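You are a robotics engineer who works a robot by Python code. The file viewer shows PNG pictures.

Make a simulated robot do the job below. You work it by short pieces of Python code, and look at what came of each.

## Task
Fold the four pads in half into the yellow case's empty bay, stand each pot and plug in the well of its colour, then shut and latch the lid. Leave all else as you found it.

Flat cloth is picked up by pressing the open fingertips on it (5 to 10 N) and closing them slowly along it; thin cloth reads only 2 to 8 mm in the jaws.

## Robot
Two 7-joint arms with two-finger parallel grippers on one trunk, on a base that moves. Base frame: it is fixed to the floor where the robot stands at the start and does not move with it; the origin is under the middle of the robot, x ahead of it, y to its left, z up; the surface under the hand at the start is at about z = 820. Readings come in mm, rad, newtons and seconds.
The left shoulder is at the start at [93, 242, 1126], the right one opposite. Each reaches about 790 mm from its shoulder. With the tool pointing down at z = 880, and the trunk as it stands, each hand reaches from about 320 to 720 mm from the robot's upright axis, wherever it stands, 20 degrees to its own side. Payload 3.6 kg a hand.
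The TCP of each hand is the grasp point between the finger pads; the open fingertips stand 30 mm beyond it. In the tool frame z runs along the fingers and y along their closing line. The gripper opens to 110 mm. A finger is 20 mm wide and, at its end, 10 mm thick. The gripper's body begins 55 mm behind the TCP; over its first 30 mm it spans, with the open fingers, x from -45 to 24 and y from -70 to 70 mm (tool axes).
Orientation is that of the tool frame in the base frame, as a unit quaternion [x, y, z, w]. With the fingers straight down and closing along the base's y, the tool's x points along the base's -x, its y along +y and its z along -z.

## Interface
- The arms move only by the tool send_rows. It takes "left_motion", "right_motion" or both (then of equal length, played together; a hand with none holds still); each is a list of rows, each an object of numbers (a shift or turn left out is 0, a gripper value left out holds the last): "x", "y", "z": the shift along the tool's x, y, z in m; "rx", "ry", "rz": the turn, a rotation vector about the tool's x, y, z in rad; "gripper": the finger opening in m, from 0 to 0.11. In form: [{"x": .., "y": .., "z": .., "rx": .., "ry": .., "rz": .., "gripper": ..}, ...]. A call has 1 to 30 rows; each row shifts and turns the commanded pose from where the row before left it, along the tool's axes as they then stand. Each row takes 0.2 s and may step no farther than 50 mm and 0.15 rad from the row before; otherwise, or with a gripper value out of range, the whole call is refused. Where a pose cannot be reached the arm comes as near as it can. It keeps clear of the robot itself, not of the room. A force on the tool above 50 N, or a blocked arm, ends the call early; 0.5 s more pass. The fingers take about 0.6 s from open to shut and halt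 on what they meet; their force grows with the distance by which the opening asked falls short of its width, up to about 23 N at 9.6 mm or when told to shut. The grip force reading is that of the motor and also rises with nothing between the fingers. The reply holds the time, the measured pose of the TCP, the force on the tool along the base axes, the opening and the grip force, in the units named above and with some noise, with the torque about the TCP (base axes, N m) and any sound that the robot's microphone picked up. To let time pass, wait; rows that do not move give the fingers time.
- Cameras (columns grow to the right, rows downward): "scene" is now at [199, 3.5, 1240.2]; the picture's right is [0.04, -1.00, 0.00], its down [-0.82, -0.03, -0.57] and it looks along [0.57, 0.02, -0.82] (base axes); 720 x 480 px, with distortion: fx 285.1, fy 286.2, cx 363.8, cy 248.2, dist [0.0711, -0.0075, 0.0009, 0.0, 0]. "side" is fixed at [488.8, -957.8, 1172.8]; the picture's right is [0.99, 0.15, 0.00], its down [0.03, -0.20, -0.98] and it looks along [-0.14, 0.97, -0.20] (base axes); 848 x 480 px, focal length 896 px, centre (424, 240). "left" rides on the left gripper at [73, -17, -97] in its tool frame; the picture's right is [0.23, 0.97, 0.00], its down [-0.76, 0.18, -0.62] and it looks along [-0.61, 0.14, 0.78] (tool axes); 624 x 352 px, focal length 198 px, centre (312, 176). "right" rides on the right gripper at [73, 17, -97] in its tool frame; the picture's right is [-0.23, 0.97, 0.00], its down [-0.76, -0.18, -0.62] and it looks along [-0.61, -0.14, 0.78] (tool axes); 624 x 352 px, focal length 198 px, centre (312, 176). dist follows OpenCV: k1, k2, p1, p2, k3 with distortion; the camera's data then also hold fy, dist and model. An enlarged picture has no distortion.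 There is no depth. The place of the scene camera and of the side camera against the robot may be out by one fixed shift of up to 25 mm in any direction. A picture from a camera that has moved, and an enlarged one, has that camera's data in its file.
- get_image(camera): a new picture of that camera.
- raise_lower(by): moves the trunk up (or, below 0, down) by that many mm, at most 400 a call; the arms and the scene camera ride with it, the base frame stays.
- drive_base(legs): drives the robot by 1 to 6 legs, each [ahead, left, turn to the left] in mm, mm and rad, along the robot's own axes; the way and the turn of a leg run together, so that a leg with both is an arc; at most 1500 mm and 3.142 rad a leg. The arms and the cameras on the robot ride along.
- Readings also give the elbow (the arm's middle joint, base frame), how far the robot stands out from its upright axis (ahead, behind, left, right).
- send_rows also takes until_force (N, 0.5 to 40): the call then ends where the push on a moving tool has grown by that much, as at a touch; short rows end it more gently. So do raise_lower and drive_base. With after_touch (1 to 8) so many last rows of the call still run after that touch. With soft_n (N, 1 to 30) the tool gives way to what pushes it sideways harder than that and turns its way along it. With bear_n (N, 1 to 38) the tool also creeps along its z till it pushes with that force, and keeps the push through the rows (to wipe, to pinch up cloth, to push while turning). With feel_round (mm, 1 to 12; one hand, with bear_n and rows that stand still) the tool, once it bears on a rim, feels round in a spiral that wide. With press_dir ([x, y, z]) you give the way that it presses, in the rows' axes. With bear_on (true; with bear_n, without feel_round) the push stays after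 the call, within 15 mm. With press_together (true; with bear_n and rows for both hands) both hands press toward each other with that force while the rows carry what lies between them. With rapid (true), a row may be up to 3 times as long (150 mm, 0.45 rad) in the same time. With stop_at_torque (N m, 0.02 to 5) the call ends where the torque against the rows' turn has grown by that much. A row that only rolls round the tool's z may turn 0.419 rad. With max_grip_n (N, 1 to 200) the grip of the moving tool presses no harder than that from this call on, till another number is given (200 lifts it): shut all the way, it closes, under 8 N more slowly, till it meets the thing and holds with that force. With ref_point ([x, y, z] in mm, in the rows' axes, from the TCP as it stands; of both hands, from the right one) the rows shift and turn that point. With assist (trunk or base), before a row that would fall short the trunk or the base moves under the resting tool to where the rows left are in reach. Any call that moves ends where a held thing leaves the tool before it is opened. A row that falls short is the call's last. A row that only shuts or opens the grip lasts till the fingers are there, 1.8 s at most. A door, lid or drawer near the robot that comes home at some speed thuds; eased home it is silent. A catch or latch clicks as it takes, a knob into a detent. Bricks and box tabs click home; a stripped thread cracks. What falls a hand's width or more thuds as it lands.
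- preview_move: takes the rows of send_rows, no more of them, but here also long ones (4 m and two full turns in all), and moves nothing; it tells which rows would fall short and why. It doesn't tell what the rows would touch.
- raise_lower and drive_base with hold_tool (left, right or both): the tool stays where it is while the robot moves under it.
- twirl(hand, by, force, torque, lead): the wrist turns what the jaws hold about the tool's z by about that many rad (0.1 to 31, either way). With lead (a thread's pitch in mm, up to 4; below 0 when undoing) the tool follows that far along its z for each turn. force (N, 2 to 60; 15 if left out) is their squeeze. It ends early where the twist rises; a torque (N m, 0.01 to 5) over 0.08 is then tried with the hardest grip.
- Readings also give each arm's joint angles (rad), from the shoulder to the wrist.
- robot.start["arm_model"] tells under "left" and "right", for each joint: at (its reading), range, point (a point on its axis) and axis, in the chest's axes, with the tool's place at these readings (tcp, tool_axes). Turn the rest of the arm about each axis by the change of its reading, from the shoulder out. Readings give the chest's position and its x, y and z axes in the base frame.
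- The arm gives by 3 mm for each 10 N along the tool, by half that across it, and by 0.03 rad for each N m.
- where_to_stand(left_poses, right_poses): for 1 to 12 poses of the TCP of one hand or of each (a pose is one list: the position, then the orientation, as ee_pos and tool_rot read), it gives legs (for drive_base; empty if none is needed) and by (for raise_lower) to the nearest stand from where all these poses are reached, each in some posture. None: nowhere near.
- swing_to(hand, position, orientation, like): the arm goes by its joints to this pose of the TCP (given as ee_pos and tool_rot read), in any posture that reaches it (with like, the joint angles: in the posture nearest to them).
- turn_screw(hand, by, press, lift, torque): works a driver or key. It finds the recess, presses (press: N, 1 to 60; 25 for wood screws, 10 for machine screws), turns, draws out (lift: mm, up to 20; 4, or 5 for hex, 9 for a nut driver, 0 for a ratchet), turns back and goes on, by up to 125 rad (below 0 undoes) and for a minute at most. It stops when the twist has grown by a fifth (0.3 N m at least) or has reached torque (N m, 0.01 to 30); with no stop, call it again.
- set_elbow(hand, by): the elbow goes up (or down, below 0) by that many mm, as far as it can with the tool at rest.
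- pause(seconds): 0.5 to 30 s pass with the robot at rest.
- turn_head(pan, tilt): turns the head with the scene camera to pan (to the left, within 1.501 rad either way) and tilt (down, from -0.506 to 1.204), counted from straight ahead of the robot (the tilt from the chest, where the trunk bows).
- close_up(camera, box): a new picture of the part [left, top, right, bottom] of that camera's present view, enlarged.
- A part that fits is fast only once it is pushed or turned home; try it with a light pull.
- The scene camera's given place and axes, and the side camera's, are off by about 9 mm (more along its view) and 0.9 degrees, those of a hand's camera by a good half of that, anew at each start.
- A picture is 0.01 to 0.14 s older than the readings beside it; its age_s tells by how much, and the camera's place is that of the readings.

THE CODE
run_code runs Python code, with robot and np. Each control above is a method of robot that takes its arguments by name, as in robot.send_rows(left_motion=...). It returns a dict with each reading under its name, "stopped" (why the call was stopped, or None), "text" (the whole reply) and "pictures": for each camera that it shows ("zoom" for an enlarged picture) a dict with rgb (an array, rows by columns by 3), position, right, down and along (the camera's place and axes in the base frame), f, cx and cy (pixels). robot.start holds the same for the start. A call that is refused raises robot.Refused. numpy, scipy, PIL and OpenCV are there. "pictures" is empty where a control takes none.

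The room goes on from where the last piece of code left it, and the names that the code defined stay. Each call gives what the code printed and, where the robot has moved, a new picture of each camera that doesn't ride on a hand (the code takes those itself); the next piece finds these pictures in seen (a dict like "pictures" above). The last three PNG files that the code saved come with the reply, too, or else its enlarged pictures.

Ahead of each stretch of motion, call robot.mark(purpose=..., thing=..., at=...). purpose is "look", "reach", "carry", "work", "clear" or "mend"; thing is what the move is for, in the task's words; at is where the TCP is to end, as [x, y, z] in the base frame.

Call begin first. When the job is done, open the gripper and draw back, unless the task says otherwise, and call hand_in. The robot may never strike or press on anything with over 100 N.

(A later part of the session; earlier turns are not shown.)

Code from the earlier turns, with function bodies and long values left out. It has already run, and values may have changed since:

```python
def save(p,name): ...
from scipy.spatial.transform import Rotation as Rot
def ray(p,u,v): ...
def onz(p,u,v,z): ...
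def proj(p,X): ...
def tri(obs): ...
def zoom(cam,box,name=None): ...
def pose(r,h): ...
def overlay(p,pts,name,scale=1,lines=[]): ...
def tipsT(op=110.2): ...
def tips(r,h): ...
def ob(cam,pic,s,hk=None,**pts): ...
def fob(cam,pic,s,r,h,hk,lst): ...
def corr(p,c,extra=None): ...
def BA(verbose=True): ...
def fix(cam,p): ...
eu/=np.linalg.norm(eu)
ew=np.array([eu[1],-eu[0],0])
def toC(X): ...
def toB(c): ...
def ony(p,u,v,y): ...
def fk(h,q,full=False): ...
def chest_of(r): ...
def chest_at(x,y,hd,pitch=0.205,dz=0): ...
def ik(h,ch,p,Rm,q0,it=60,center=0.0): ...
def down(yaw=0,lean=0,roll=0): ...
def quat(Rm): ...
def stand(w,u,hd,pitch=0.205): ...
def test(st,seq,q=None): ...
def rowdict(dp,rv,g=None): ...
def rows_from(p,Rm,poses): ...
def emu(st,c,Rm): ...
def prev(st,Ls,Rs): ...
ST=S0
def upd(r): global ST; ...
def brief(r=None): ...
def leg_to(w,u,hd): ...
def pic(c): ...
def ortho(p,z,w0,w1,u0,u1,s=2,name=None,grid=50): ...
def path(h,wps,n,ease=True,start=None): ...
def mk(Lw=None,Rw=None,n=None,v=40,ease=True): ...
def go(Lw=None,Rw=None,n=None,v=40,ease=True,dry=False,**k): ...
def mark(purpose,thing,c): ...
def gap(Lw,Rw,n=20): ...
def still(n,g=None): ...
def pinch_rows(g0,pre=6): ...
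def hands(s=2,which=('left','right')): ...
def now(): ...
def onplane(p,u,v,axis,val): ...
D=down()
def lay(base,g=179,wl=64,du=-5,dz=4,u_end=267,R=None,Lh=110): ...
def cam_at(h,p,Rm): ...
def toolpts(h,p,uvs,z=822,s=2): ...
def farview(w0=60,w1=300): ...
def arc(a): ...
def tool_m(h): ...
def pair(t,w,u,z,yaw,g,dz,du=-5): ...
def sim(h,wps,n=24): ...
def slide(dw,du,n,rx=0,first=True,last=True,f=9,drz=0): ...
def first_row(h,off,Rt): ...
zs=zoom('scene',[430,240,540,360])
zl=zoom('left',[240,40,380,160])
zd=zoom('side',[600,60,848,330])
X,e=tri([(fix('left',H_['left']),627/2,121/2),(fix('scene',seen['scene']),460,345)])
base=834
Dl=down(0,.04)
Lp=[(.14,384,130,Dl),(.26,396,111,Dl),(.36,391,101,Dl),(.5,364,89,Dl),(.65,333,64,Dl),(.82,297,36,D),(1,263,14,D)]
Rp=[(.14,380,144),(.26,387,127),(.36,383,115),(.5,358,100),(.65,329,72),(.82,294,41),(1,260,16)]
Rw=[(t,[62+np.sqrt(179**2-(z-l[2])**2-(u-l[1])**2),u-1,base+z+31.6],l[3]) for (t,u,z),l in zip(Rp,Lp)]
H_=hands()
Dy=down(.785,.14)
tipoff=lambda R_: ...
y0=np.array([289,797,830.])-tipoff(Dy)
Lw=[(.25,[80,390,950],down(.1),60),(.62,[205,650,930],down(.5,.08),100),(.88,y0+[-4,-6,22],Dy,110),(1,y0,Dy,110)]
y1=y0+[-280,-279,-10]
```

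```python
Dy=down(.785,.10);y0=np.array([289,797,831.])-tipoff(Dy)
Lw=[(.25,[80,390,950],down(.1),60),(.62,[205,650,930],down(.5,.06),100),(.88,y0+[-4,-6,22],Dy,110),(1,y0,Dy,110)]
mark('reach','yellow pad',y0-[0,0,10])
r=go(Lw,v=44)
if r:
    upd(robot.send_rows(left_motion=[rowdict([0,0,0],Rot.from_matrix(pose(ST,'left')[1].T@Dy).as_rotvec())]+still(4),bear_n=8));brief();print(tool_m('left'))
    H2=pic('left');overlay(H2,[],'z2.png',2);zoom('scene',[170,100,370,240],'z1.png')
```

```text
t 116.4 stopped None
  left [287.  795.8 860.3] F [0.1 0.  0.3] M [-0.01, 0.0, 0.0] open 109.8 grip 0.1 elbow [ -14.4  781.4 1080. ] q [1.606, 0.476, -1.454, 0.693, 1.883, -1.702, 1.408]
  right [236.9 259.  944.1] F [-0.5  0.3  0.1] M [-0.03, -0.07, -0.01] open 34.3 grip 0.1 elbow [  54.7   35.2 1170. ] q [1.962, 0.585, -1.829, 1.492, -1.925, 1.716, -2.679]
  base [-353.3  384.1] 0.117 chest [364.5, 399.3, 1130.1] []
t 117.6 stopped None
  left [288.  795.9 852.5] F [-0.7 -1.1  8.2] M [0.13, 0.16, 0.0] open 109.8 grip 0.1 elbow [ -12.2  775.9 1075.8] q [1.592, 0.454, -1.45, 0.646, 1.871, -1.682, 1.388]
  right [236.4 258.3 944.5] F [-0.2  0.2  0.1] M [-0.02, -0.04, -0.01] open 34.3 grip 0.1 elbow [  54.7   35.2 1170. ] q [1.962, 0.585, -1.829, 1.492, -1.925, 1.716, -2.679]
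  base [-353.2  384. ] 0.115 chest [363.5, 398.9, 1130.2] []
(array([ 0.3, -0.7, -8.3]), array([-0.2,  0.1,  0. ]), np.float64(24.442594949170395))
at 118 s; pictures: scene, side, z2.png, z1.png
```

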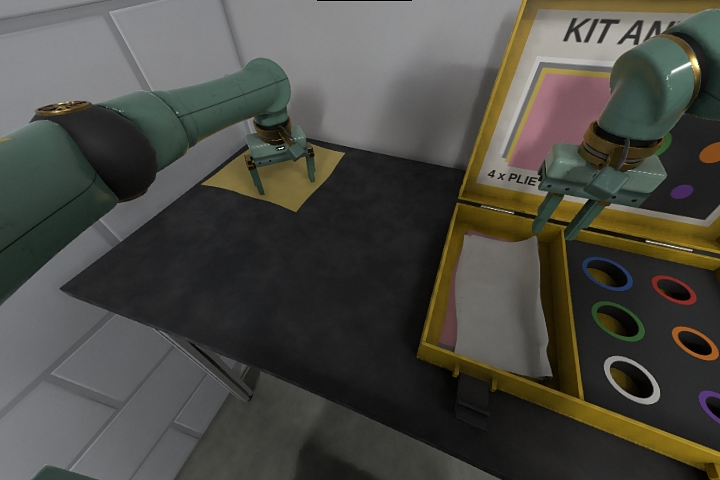

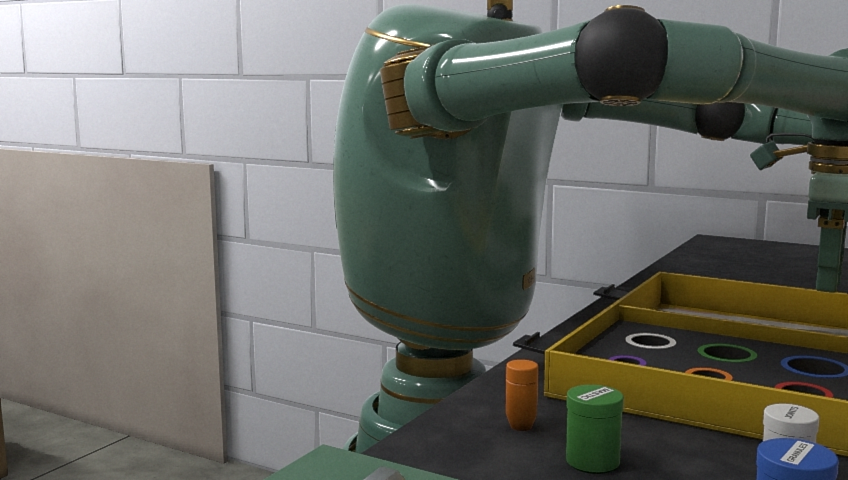

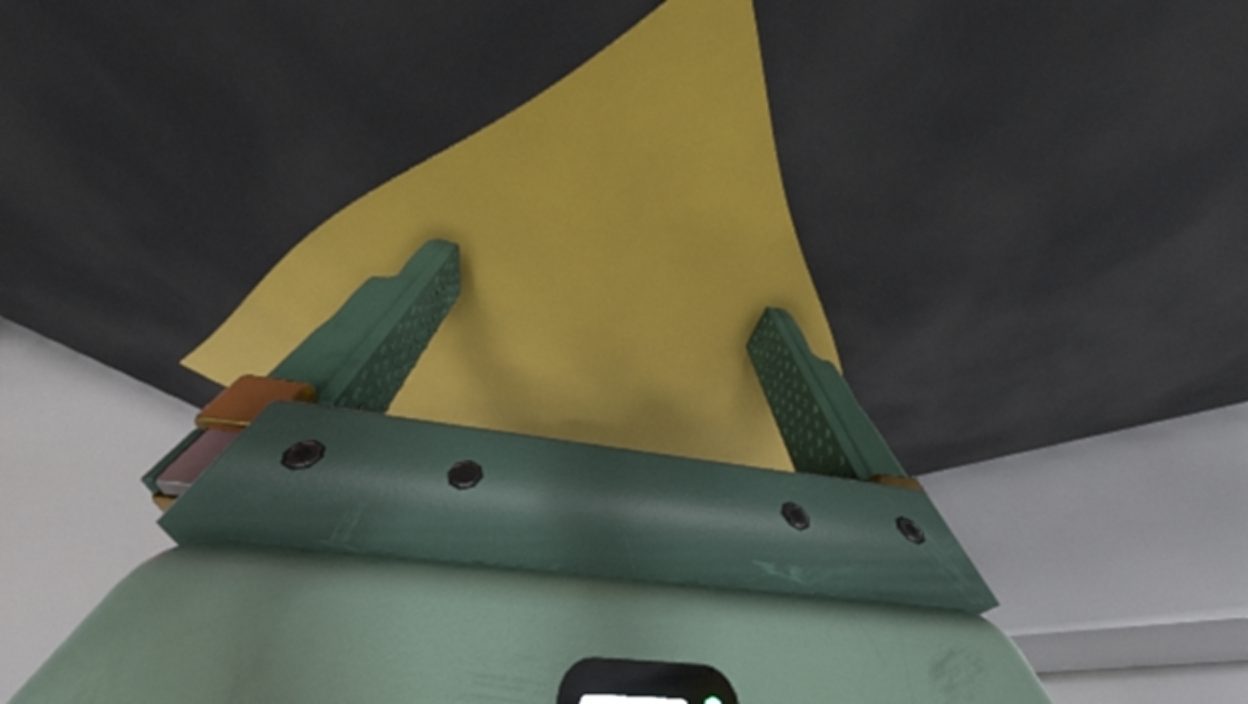

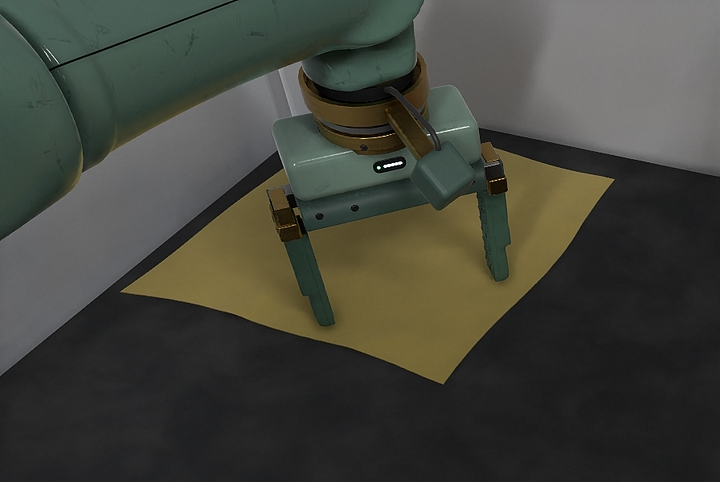

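```python
def slide(dw,du,n,rx=0,f=9):
    p,Rm=pose(ST,'left');d=Rm.T@(dw*ew+du*eu)
    wts=np.ones(n);wts[0]=wts[-1]=.4;wts[1]=wts[-2]=.8;wts/=wts.sum()
    rows=[rowdict(d*x,[rx if i==0 else 0,0,0]) for i,x in enumerate(wts)]
    t=robot.preview_move(left_motion=rows)['text']
    if 'every row' not in t: print(t);return
    upd(robot.send_rows(left_motion=rows,bear_n=f));brief();print(tool_m('left'))
mark('carry','yellow pad',[8,515,851])
slide(-100,-100,9,rx=-.003,f=8)
H2=pic('left');overlay(H2,[],'z2.png',2);zoom('scene',[170,110,430,290],'z1.png');
```

```text
t 119.9 stopped None
  left [190.8 698.8 850.5] F [ 7.3  2.6 11. ] M [0.25, -0.06, -0.18] open 109.8 grip 0.0 elbow [ -60.5  844.8 1078.1] q [1.58, 0.726, -1.553, 1.532, 1.85, -1.747, 2.042]
  right [236.6 258.9 944.3] F [-0.4  0.1  0.2] M [-0.01, -0.06, -0.01] open 34.3 grip 0.0 elbow [  54.7   35.2 1170. ] q [1.962, 0.585, -1.829, 1.492, -1.925, 1.716, -2.679]
  base [-353.2  384. ] 0.115 chest [364.2, 399.5, 1130.0] []
(array([ -8.9,  -0.4, -10.1]), array([-0.2, -0.2,  0.2]), np.float64(19.570988274373693))
at 120 s; pictures: scene, side, z2.png, z1.png
```

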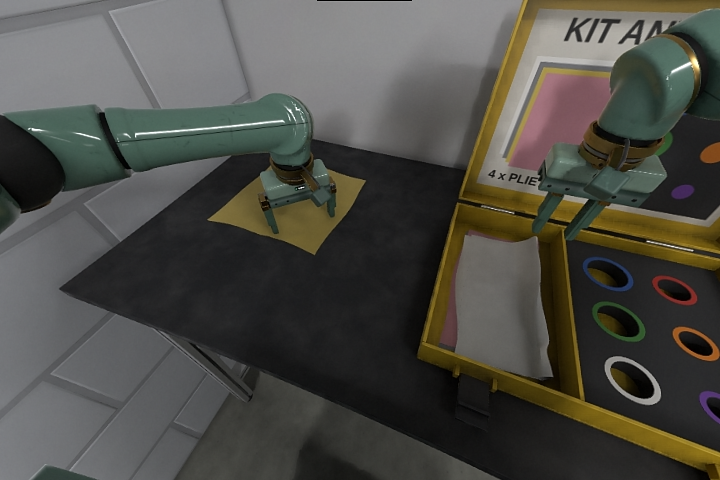

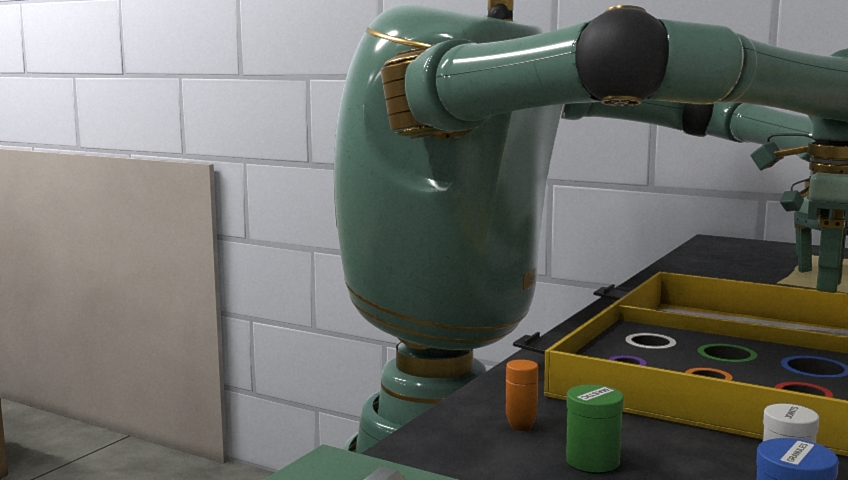

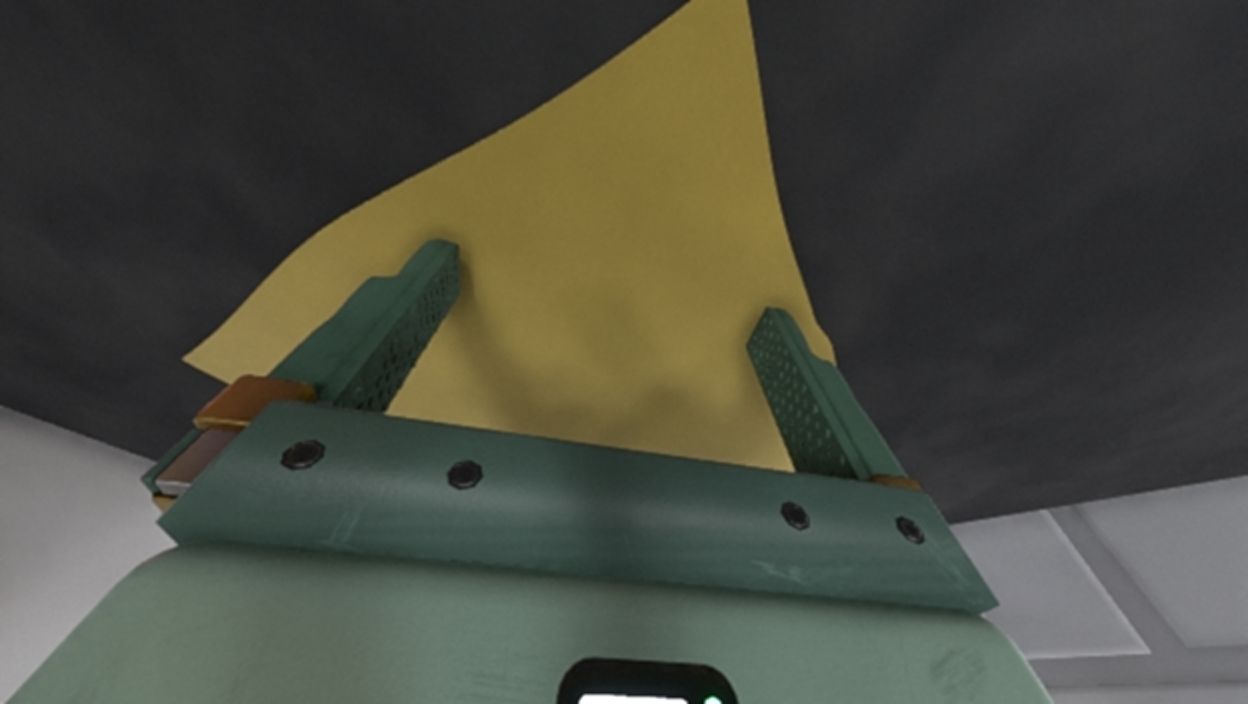

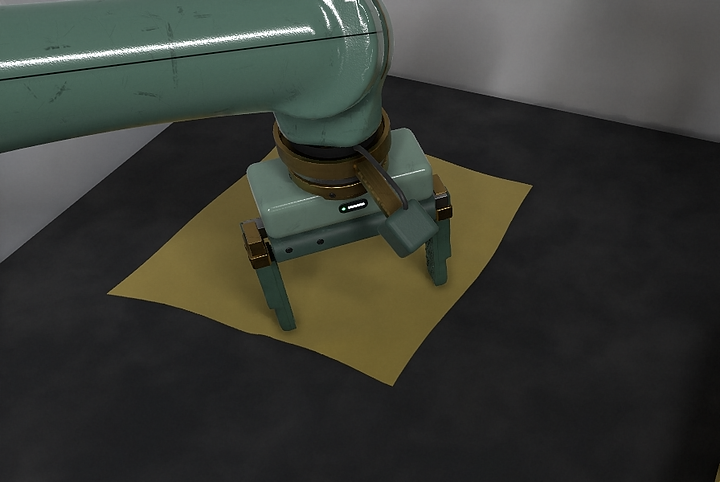

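```python
slide(-179,-181,14,rx=-.003,f=7.5)
ortho(fix('scene',zoom('scene',[180,190,460,420])),822,-100,240,400,740,2.5,'z1.png',grid=20);
H2=pic('left');overlay(H2,[],'z2.png',2);
```

```text
t 123.1 stopped None
  left [ 12.1 517.2 850. ] F [ 7.6  3.1 12.3] M [0.33, -0.1, -0.19] open 109.8 grip 0.1 elbow [ -14.6  784.5 1089. ] q [1.667, 0.487, -1.778, 2.197, 1.847, -1.831, 2.998]
  right [236.9 259.2 944.4] F [-0.4  0.2  0.3] M [-0.03, -0.06, -0.01] open 34.3 grip 0.0 elbow [  54.7   35.2 1170. ] q [1.963, 0.585, -1.829, 1.492, -1.925, 1.716, -2.679]
  base [-353.3  384.1] 0.117 chest [364.5, 399.8, 1130.0] []
(array([ -9.6,  -0. , -11.3]), array([-0.2, -0.2,  0.2]), np.float64(21.421877990430406))
at 123 s; pictures: scene, side, z1.png, z2.png
```

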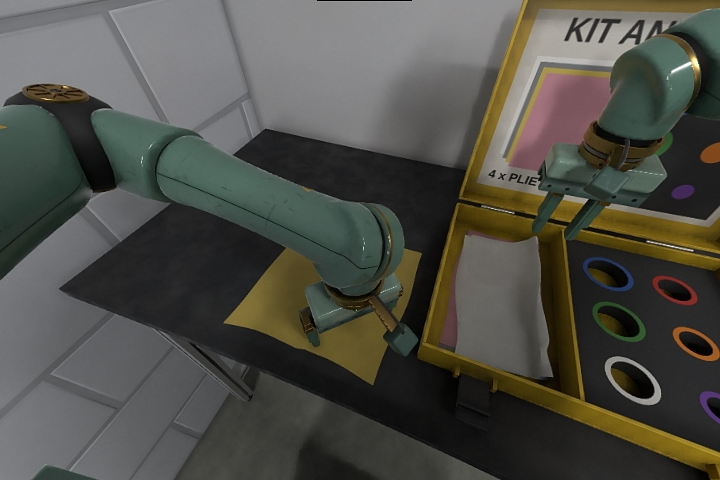

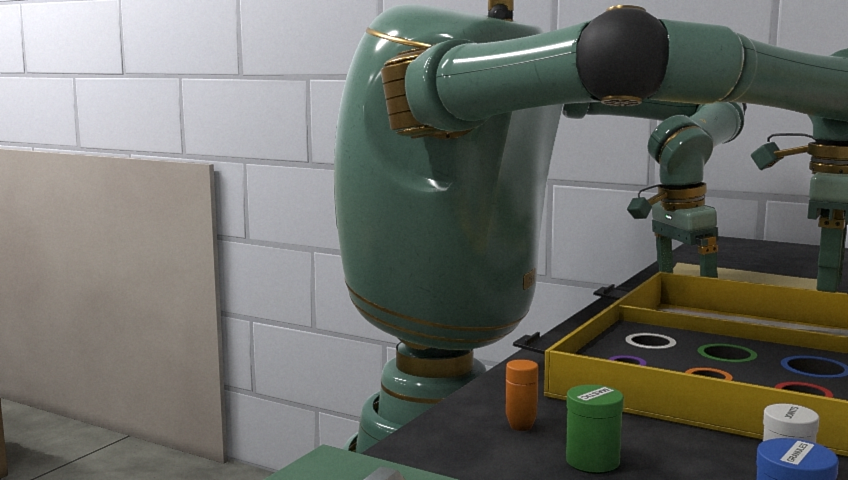

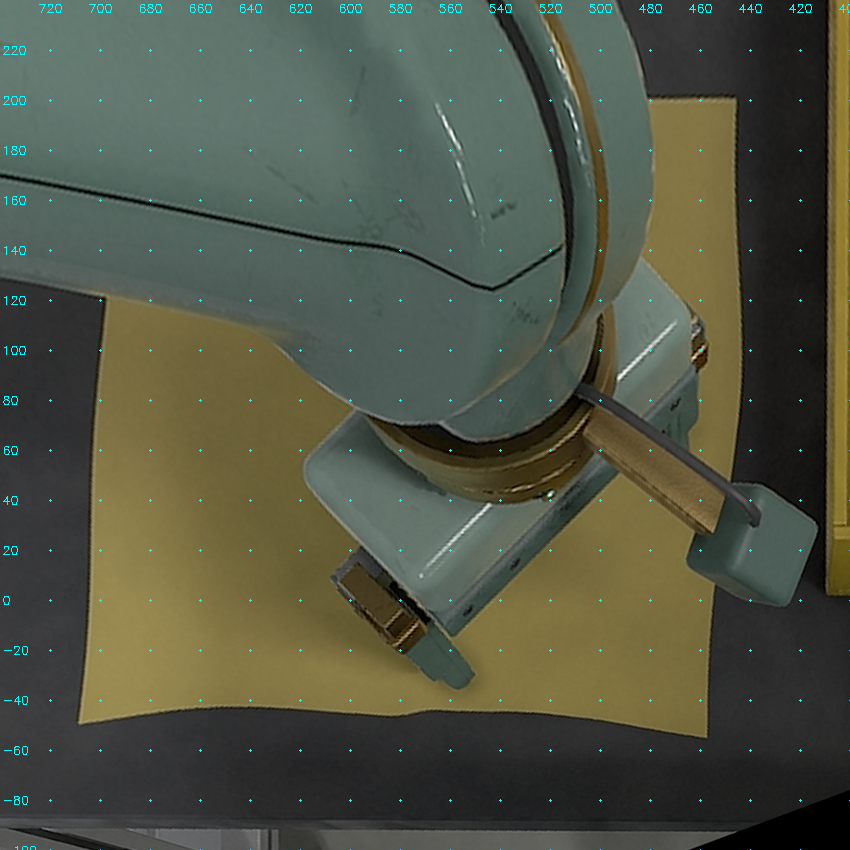

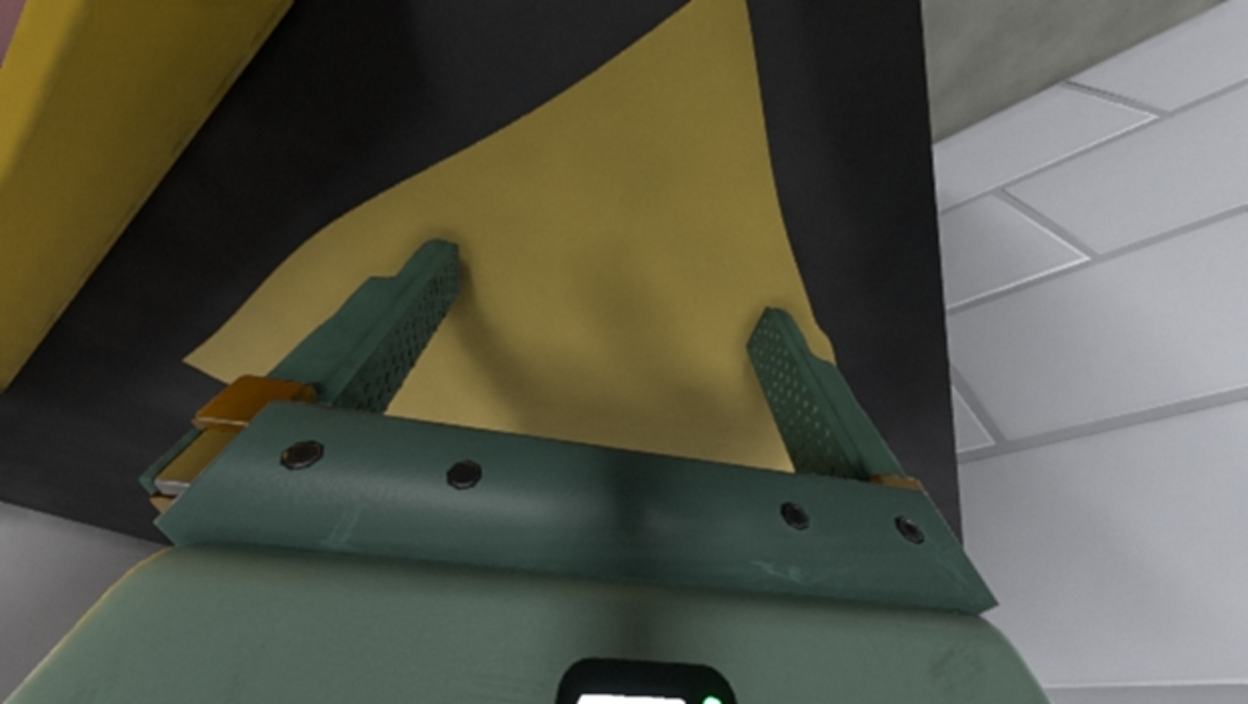

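```python
mark('reach','yellow pad',[-16,586,852])
Dq=down(-.04)
Lw=[(.16,[13,519,880],down(.74,.08),105),(.45,[-5,560,900],down(.3,.03),75),(.75,[-14,586,893],Dq,52),(1,[-14,588,864],Dq,50)]
Rw=[(.3,[222,310,965],D,42),(.62,[180,490,955],Dq,50),(.85,[165,567,905],Dq,50),(1,[165,571,864],Dq,50)]
print(np.array(gap(Lw,Rw,8)))
r=go(Lw,Rw,v=40)
H_=hands()
```

```text
[[ 222.4 -253.4   85.2]
 [ 216.9 -235.2   77.9]
 [ 215.7 -217.3   68.1]
 [ 202.4 -144.6   61.1]
 [ 189.6  -76.7   55.2]
 [ 180.3  -27.6   28.7]
 [ 179.1  -18.1   11.2]
 [ 179.   -17.     0. ]]
t 127.8 stopped None
  left [-17.3 586.7 858.8] F [ 0.3 -0.4  0.4] M [0.06, 0.04, -0.01] open 51.0 grip 0.1 elbow [ -87.5  869.5 1067. ] q [1.531, 0.838, -1.606, 2.365, 1.888, -1.847, 1.97]
  right [165.2 571.1 863.8] F [-0.2  0.3  0.1] M [-0.03, -0.03, 0.0] open 48.6 grip 0.1 elbow [  34.6  317.3 1103. ] q [1.728, -0.349, -1.81, 0.744, -1.939, 1.658, -2.398]
  base [-353.3  384.1] 0.117 chest [365.0, 399.5, 1128.0] []
at 128 s; pictures: scene, side, h.png
```

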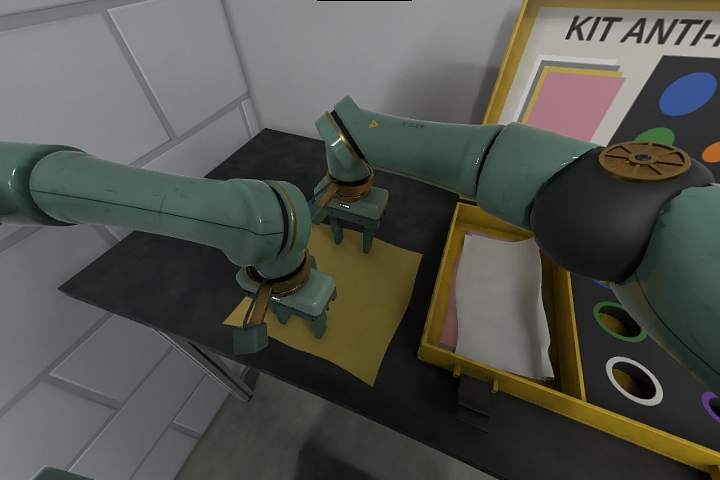

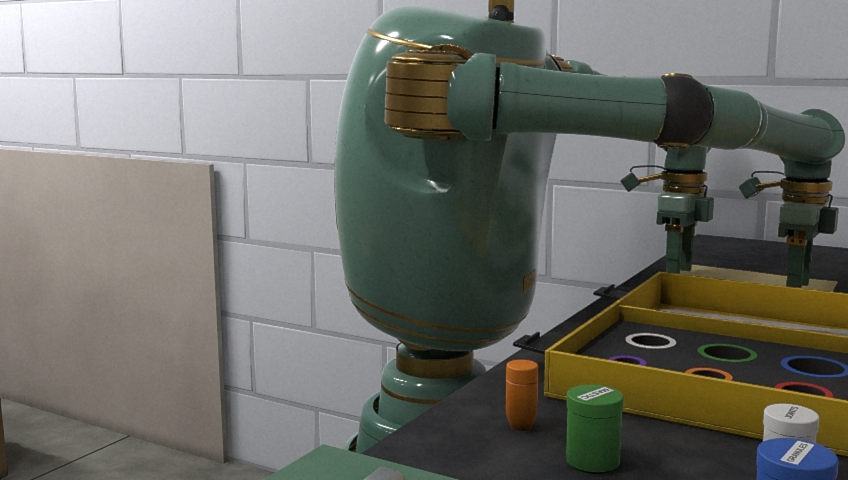

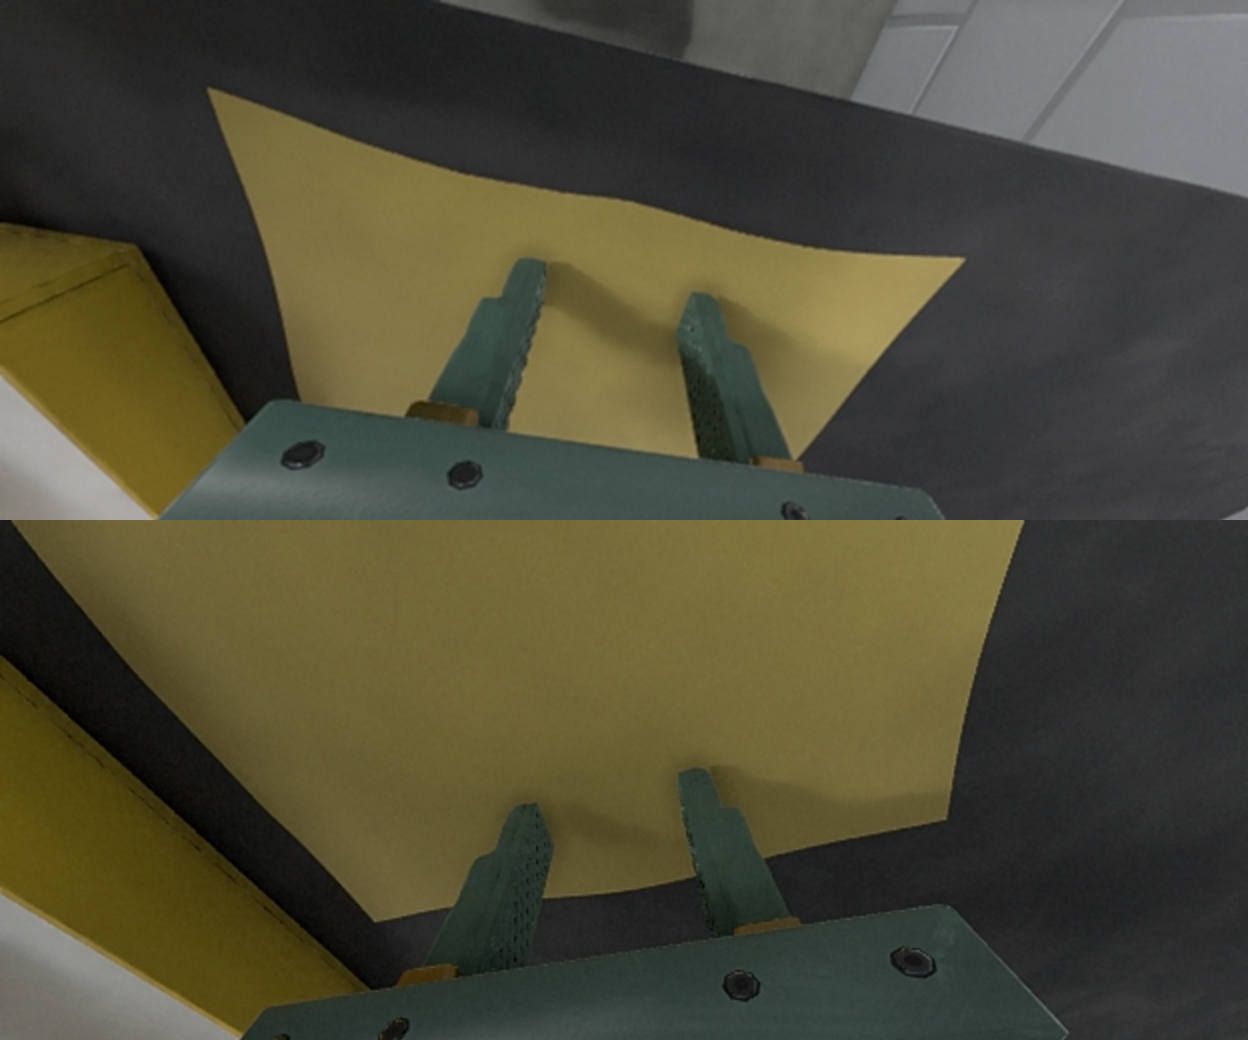

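```python
l_=toolpts('left',H_['left'],[(207,87),(967,258)]);r_=toolpts('right',H_['right'],[(375,402),(947,299)]);print(l_,r_)
ol=(l_[0][1]+l_[1][1])/2;or_=(r_[0][1]+r_[1][1])/2;print(ol,or_)
mark('work','yellow pad',[-17,586,850])
upd(robot.send_rows(left_motion=[first_row('left',ol-1,Dq)]+still(4),right_motion=[first_row('right',or_-2.5,Dq)]+still(4),bear_n=8));brief()
ml,mr=tool_m('left')[2],tool_m('right')[2];print(ml,mr)
if abs(ml)<22 and abs(mr)<22:
    Lr=pinch_rows(50.5,0)[:-1];Rr=pinch_rows(49,0)[:-1];Lr[0]['rx']=-ml*0.00015;Rr[0]['rx']=-mr*0.00015
    upd(robot.send_rows(left_motion=Lr,right_motion=Rr,bear_n=7.5));brief()
H_=hands();zoom('scene',[180,180,460,410],'z1.png');
```

```text
[array([  37.3, -127.5,   40.8]), array([ 40. , 121.2,  38. ])] [array([ -38.6, -126.8,   39.5]), array([-36.8, 125.5,  40. ])]
-3.157283311701711 -0.6655527141919464
t 129.4 stopped None
  left [-17.3 584.7 849.6] F [1.8 0.8 7.2] M [0.09, -0.08, -0.02] open 49.6 grip 0.2 elbow [ -84.8  865.  1062. ] q [1.513, 0.819, -1.625, 2.353, 1.85, -1.852, 1.977]
  right [165.2 569.7 853.9] F [-1.9 -1.1  8.6] M [0.04, -0.01, 0.0] open 48.6 grip 0.1 elbow [  33.8  316.8 1097. ] q [1.705, -0.349, -1.817, 0.733, -1.941, 1.639, -2.405]
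  base [-353.2  384. ] 0.115 chest [364.1, 399.2, 1128.4] []
9.702753427518843 10.80658001889146
t 138.2 stopped None
  left [-17.6 585.5 849.6] F [2.3 3.3 7.2] M [0.11, -0.05, -0.02] open 7.1 grip 5.0 elbow [ -83.5  864.8 1061.8] q [1.517, 0.817, -1.628, 2.353, 1.852, -1.854, 1.981]
  right [164.9 570.5 853.9] F [-1.5  1.1  7.8] M [0.03, -0.03, -0.01] open 9.9 grip 20.0 elbow [  33.8  316.8 1097. ] q [1.707, -0.351, -1.819, 0.737, -1.941, 1.635, -2.403]
  base [-353.3  384.1] 0.117 chest [364.3, 399.7, 1128.3] []
at 138 s; pictures: scene, side, h.png, z1.png
```

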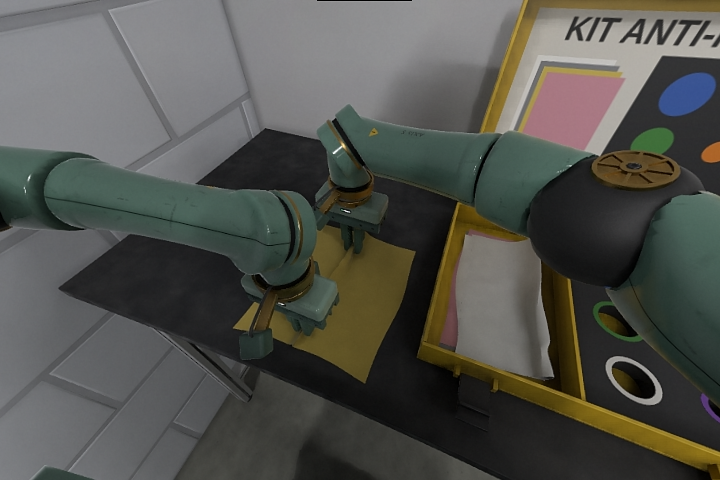

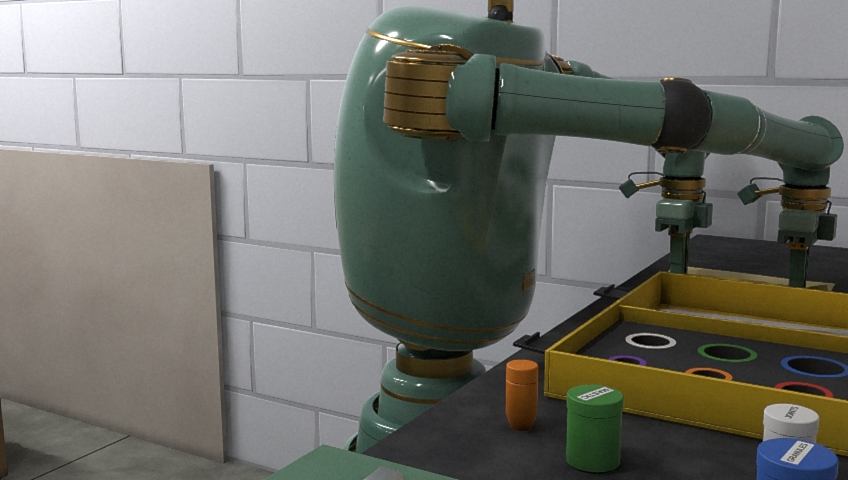

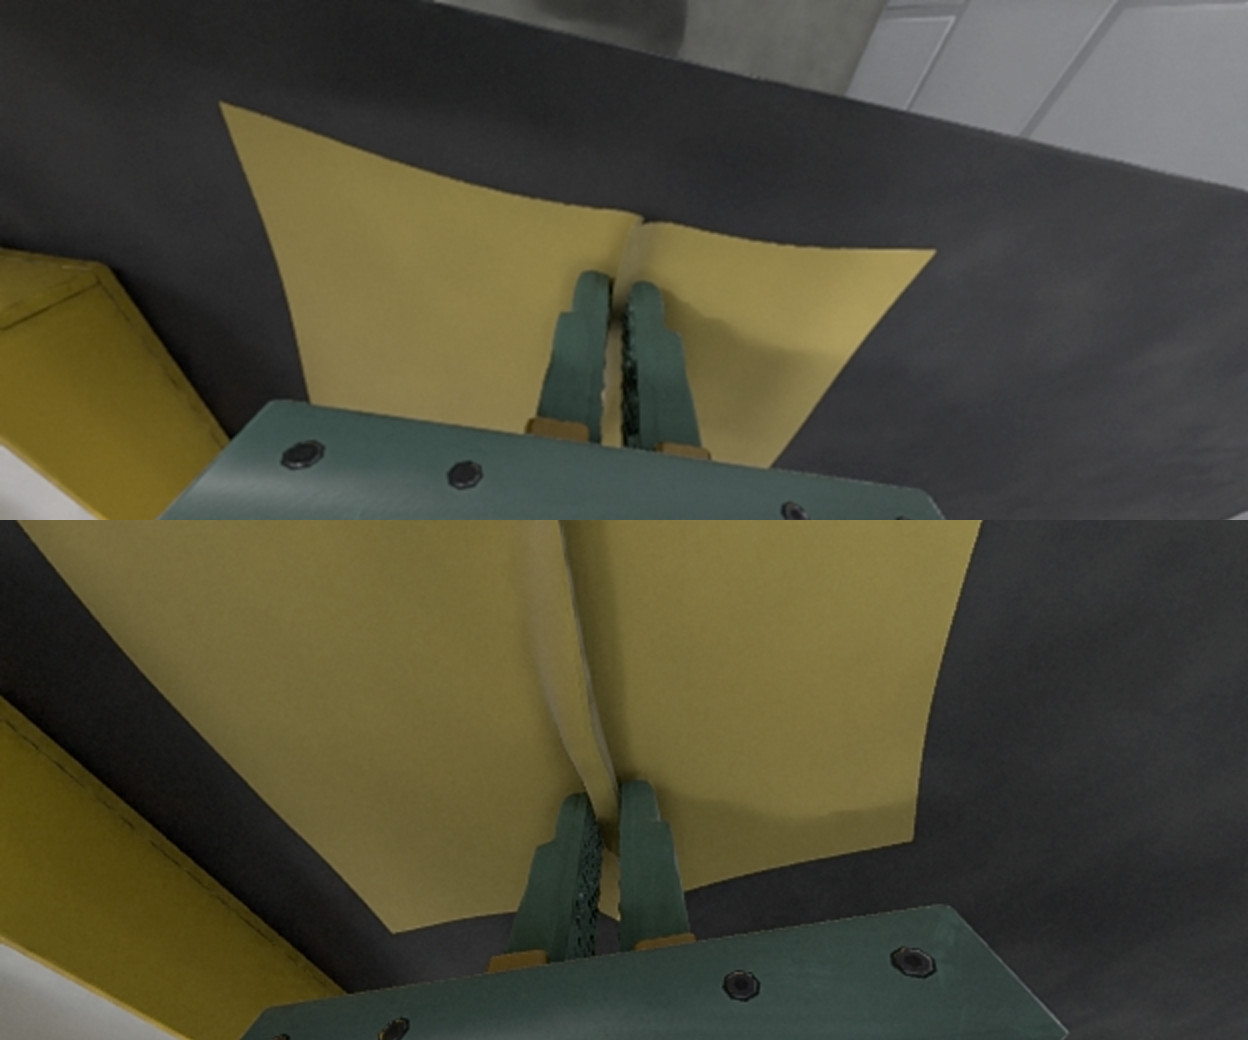

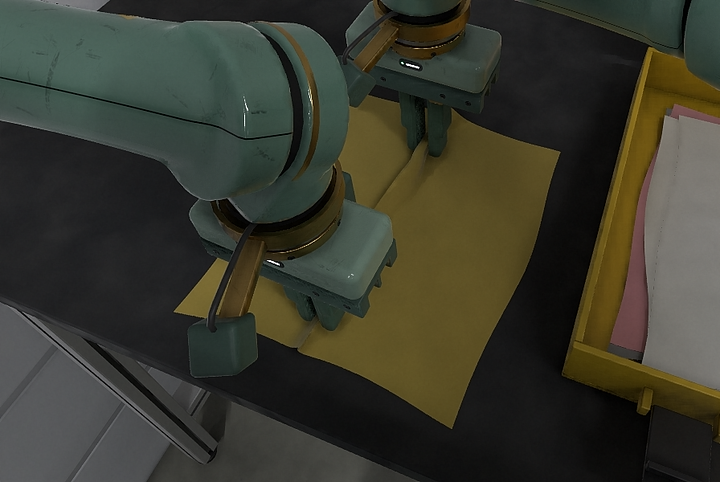

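```python
print(toolpts('left',H_['left'],[(219,101),(937,250)]),toolpts('right',H_['right'],[(391,413),(913,320)]))
pp=[pair(.25,-17,585,915,-.04,181.5,4,-7),pair(.46,8,548,1005,-.02,181,4,-6),pair(.68,36,480,1030,-.01,180.5,4),pair(1,61,374,1024,0,180,4)]
mark('carry','yellow pad',[61,374,1022])
r=go([p[0] for p in pp],[p[1] for p in pp],v=30)
H_=hands();zd=zoom('side',[600,60,848,330],'z2.png');zoom('scene',[400,190,580,400],'z1.png');
```

```text
[array([  37.4, -115.6,   29.1]), array([ 42. , 101.8,  30.6])] [array([ -38.3, -113.1,   29.7]), array([-36.6, 108.3,  30.3])]
t 143.6 stopped None
  left [  62.4  374.3 1021.7] F [0.4 0.2 0.2] M [-0.08, -0.04, -0.02] open 2.0 grip 22.7 elbow [  17.1  660.4 1199. ] q [2.012, 0.072, -1.539, 1.689, 2.443, -1.936, 2.138]
  right [ 241.4  367.7 1025.4] F [-0.5  0.  -0.1] M [0.03, 0.01, -0.01] open 9.5 grip 19.8 elbow [  67.6  136.4 1213.1] q [2.084, 0.251, -1.791, 1.201, -1.845, 1.887, -2.721]
  base [-353.3  384.1] 0.115 chest [364.8, 398.9, 1129.1] []
at 144 s; pictures: scene, side, h.png, z2.png, z1.png
```

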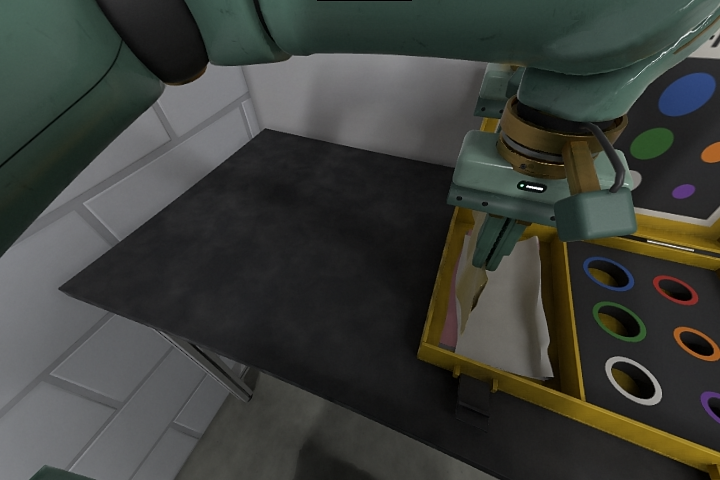

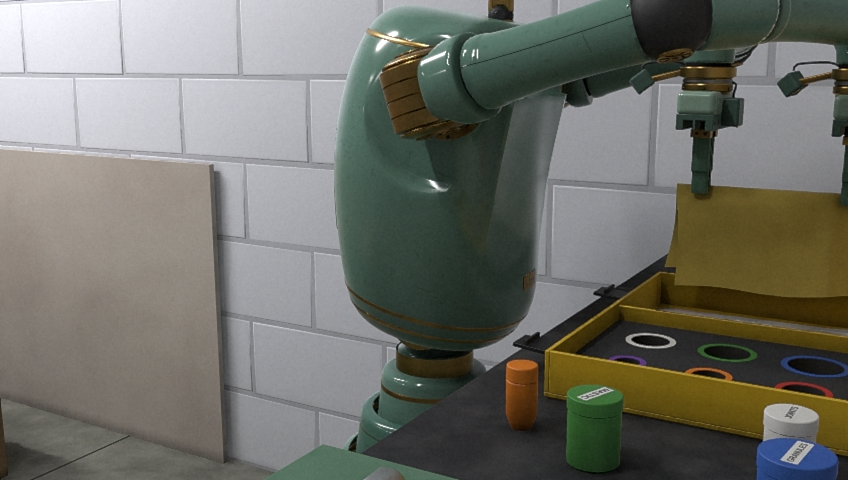

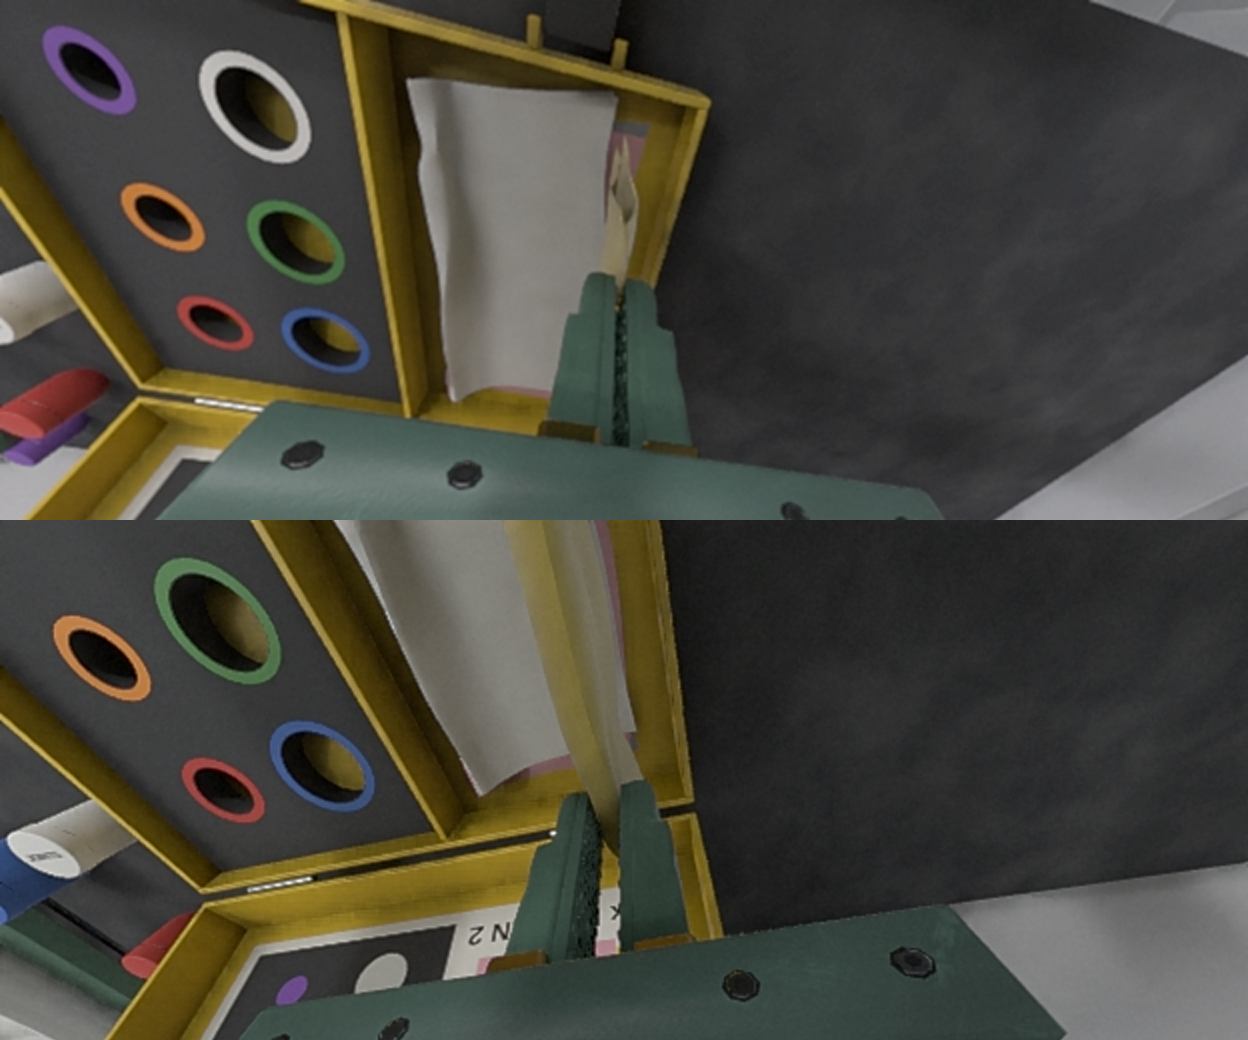

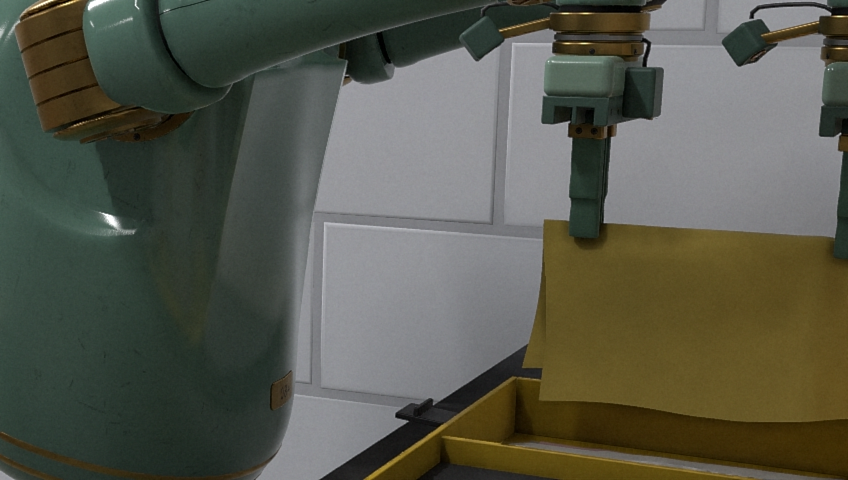

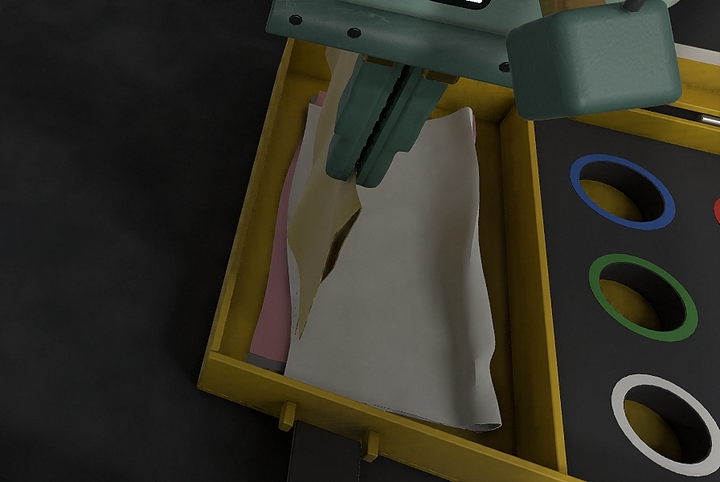

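```python
zs=zoom('scene',[400,190,580,400])
print([ (toC(X),e) for X,e in[tri([(fix('scene',zs),470,108),(fix('right',H_['right']),482/2,276/2)]),tri([(fix('scene',zs),501,427),(fix('left',H_['left']),407/2,80/2)])]])
mark('work','yellow pad',[62,271,881])
Lw,Rw=lay(837,g=179.5,wl=63,du=-4,dz=4,u_end=269,Lh=114)
Lw[-1][1][2]+=3;Rw[-1][1][2]+=4
r=go(Lw,Rw,n=16)
H_=hands();zoom('scene',[400,160,660,420],'z1.png');
```

```text
[(array([281.9, 257.6, 857.7]), [1.7, 1.7]), (array([ 34.2, 241.1, 840.9]), [1.7, 1.7])]
t 148.5 stopped None
  left [ 63.7 270.6 880.2] F [ 1.2 -0.4  0. ] M [0.0, -0.01, -0.01] open 2.0 grip 23.2 elbow [  15.9  556.5 1095.9] q [1.686, -0.267, -1.658, 1.347, 2.058, -1.794, 2.073]
  right [242.8 267.2 885.2] F [-0.9  0.7  0.1] M [-0.02, 0.03, -0.01] open 9.5 grip 19.9 elbow [  63.3   48.3 1139.9] q [1.857, 0.539, -1.859, 1.44, -1.944, 1.595, -2.625]
  base [-353.3  384.1] 0.117 chest [364.9, 399.1, 1129.1] []
at 148 s; pictures: scene, side, h.png, z1.png
```

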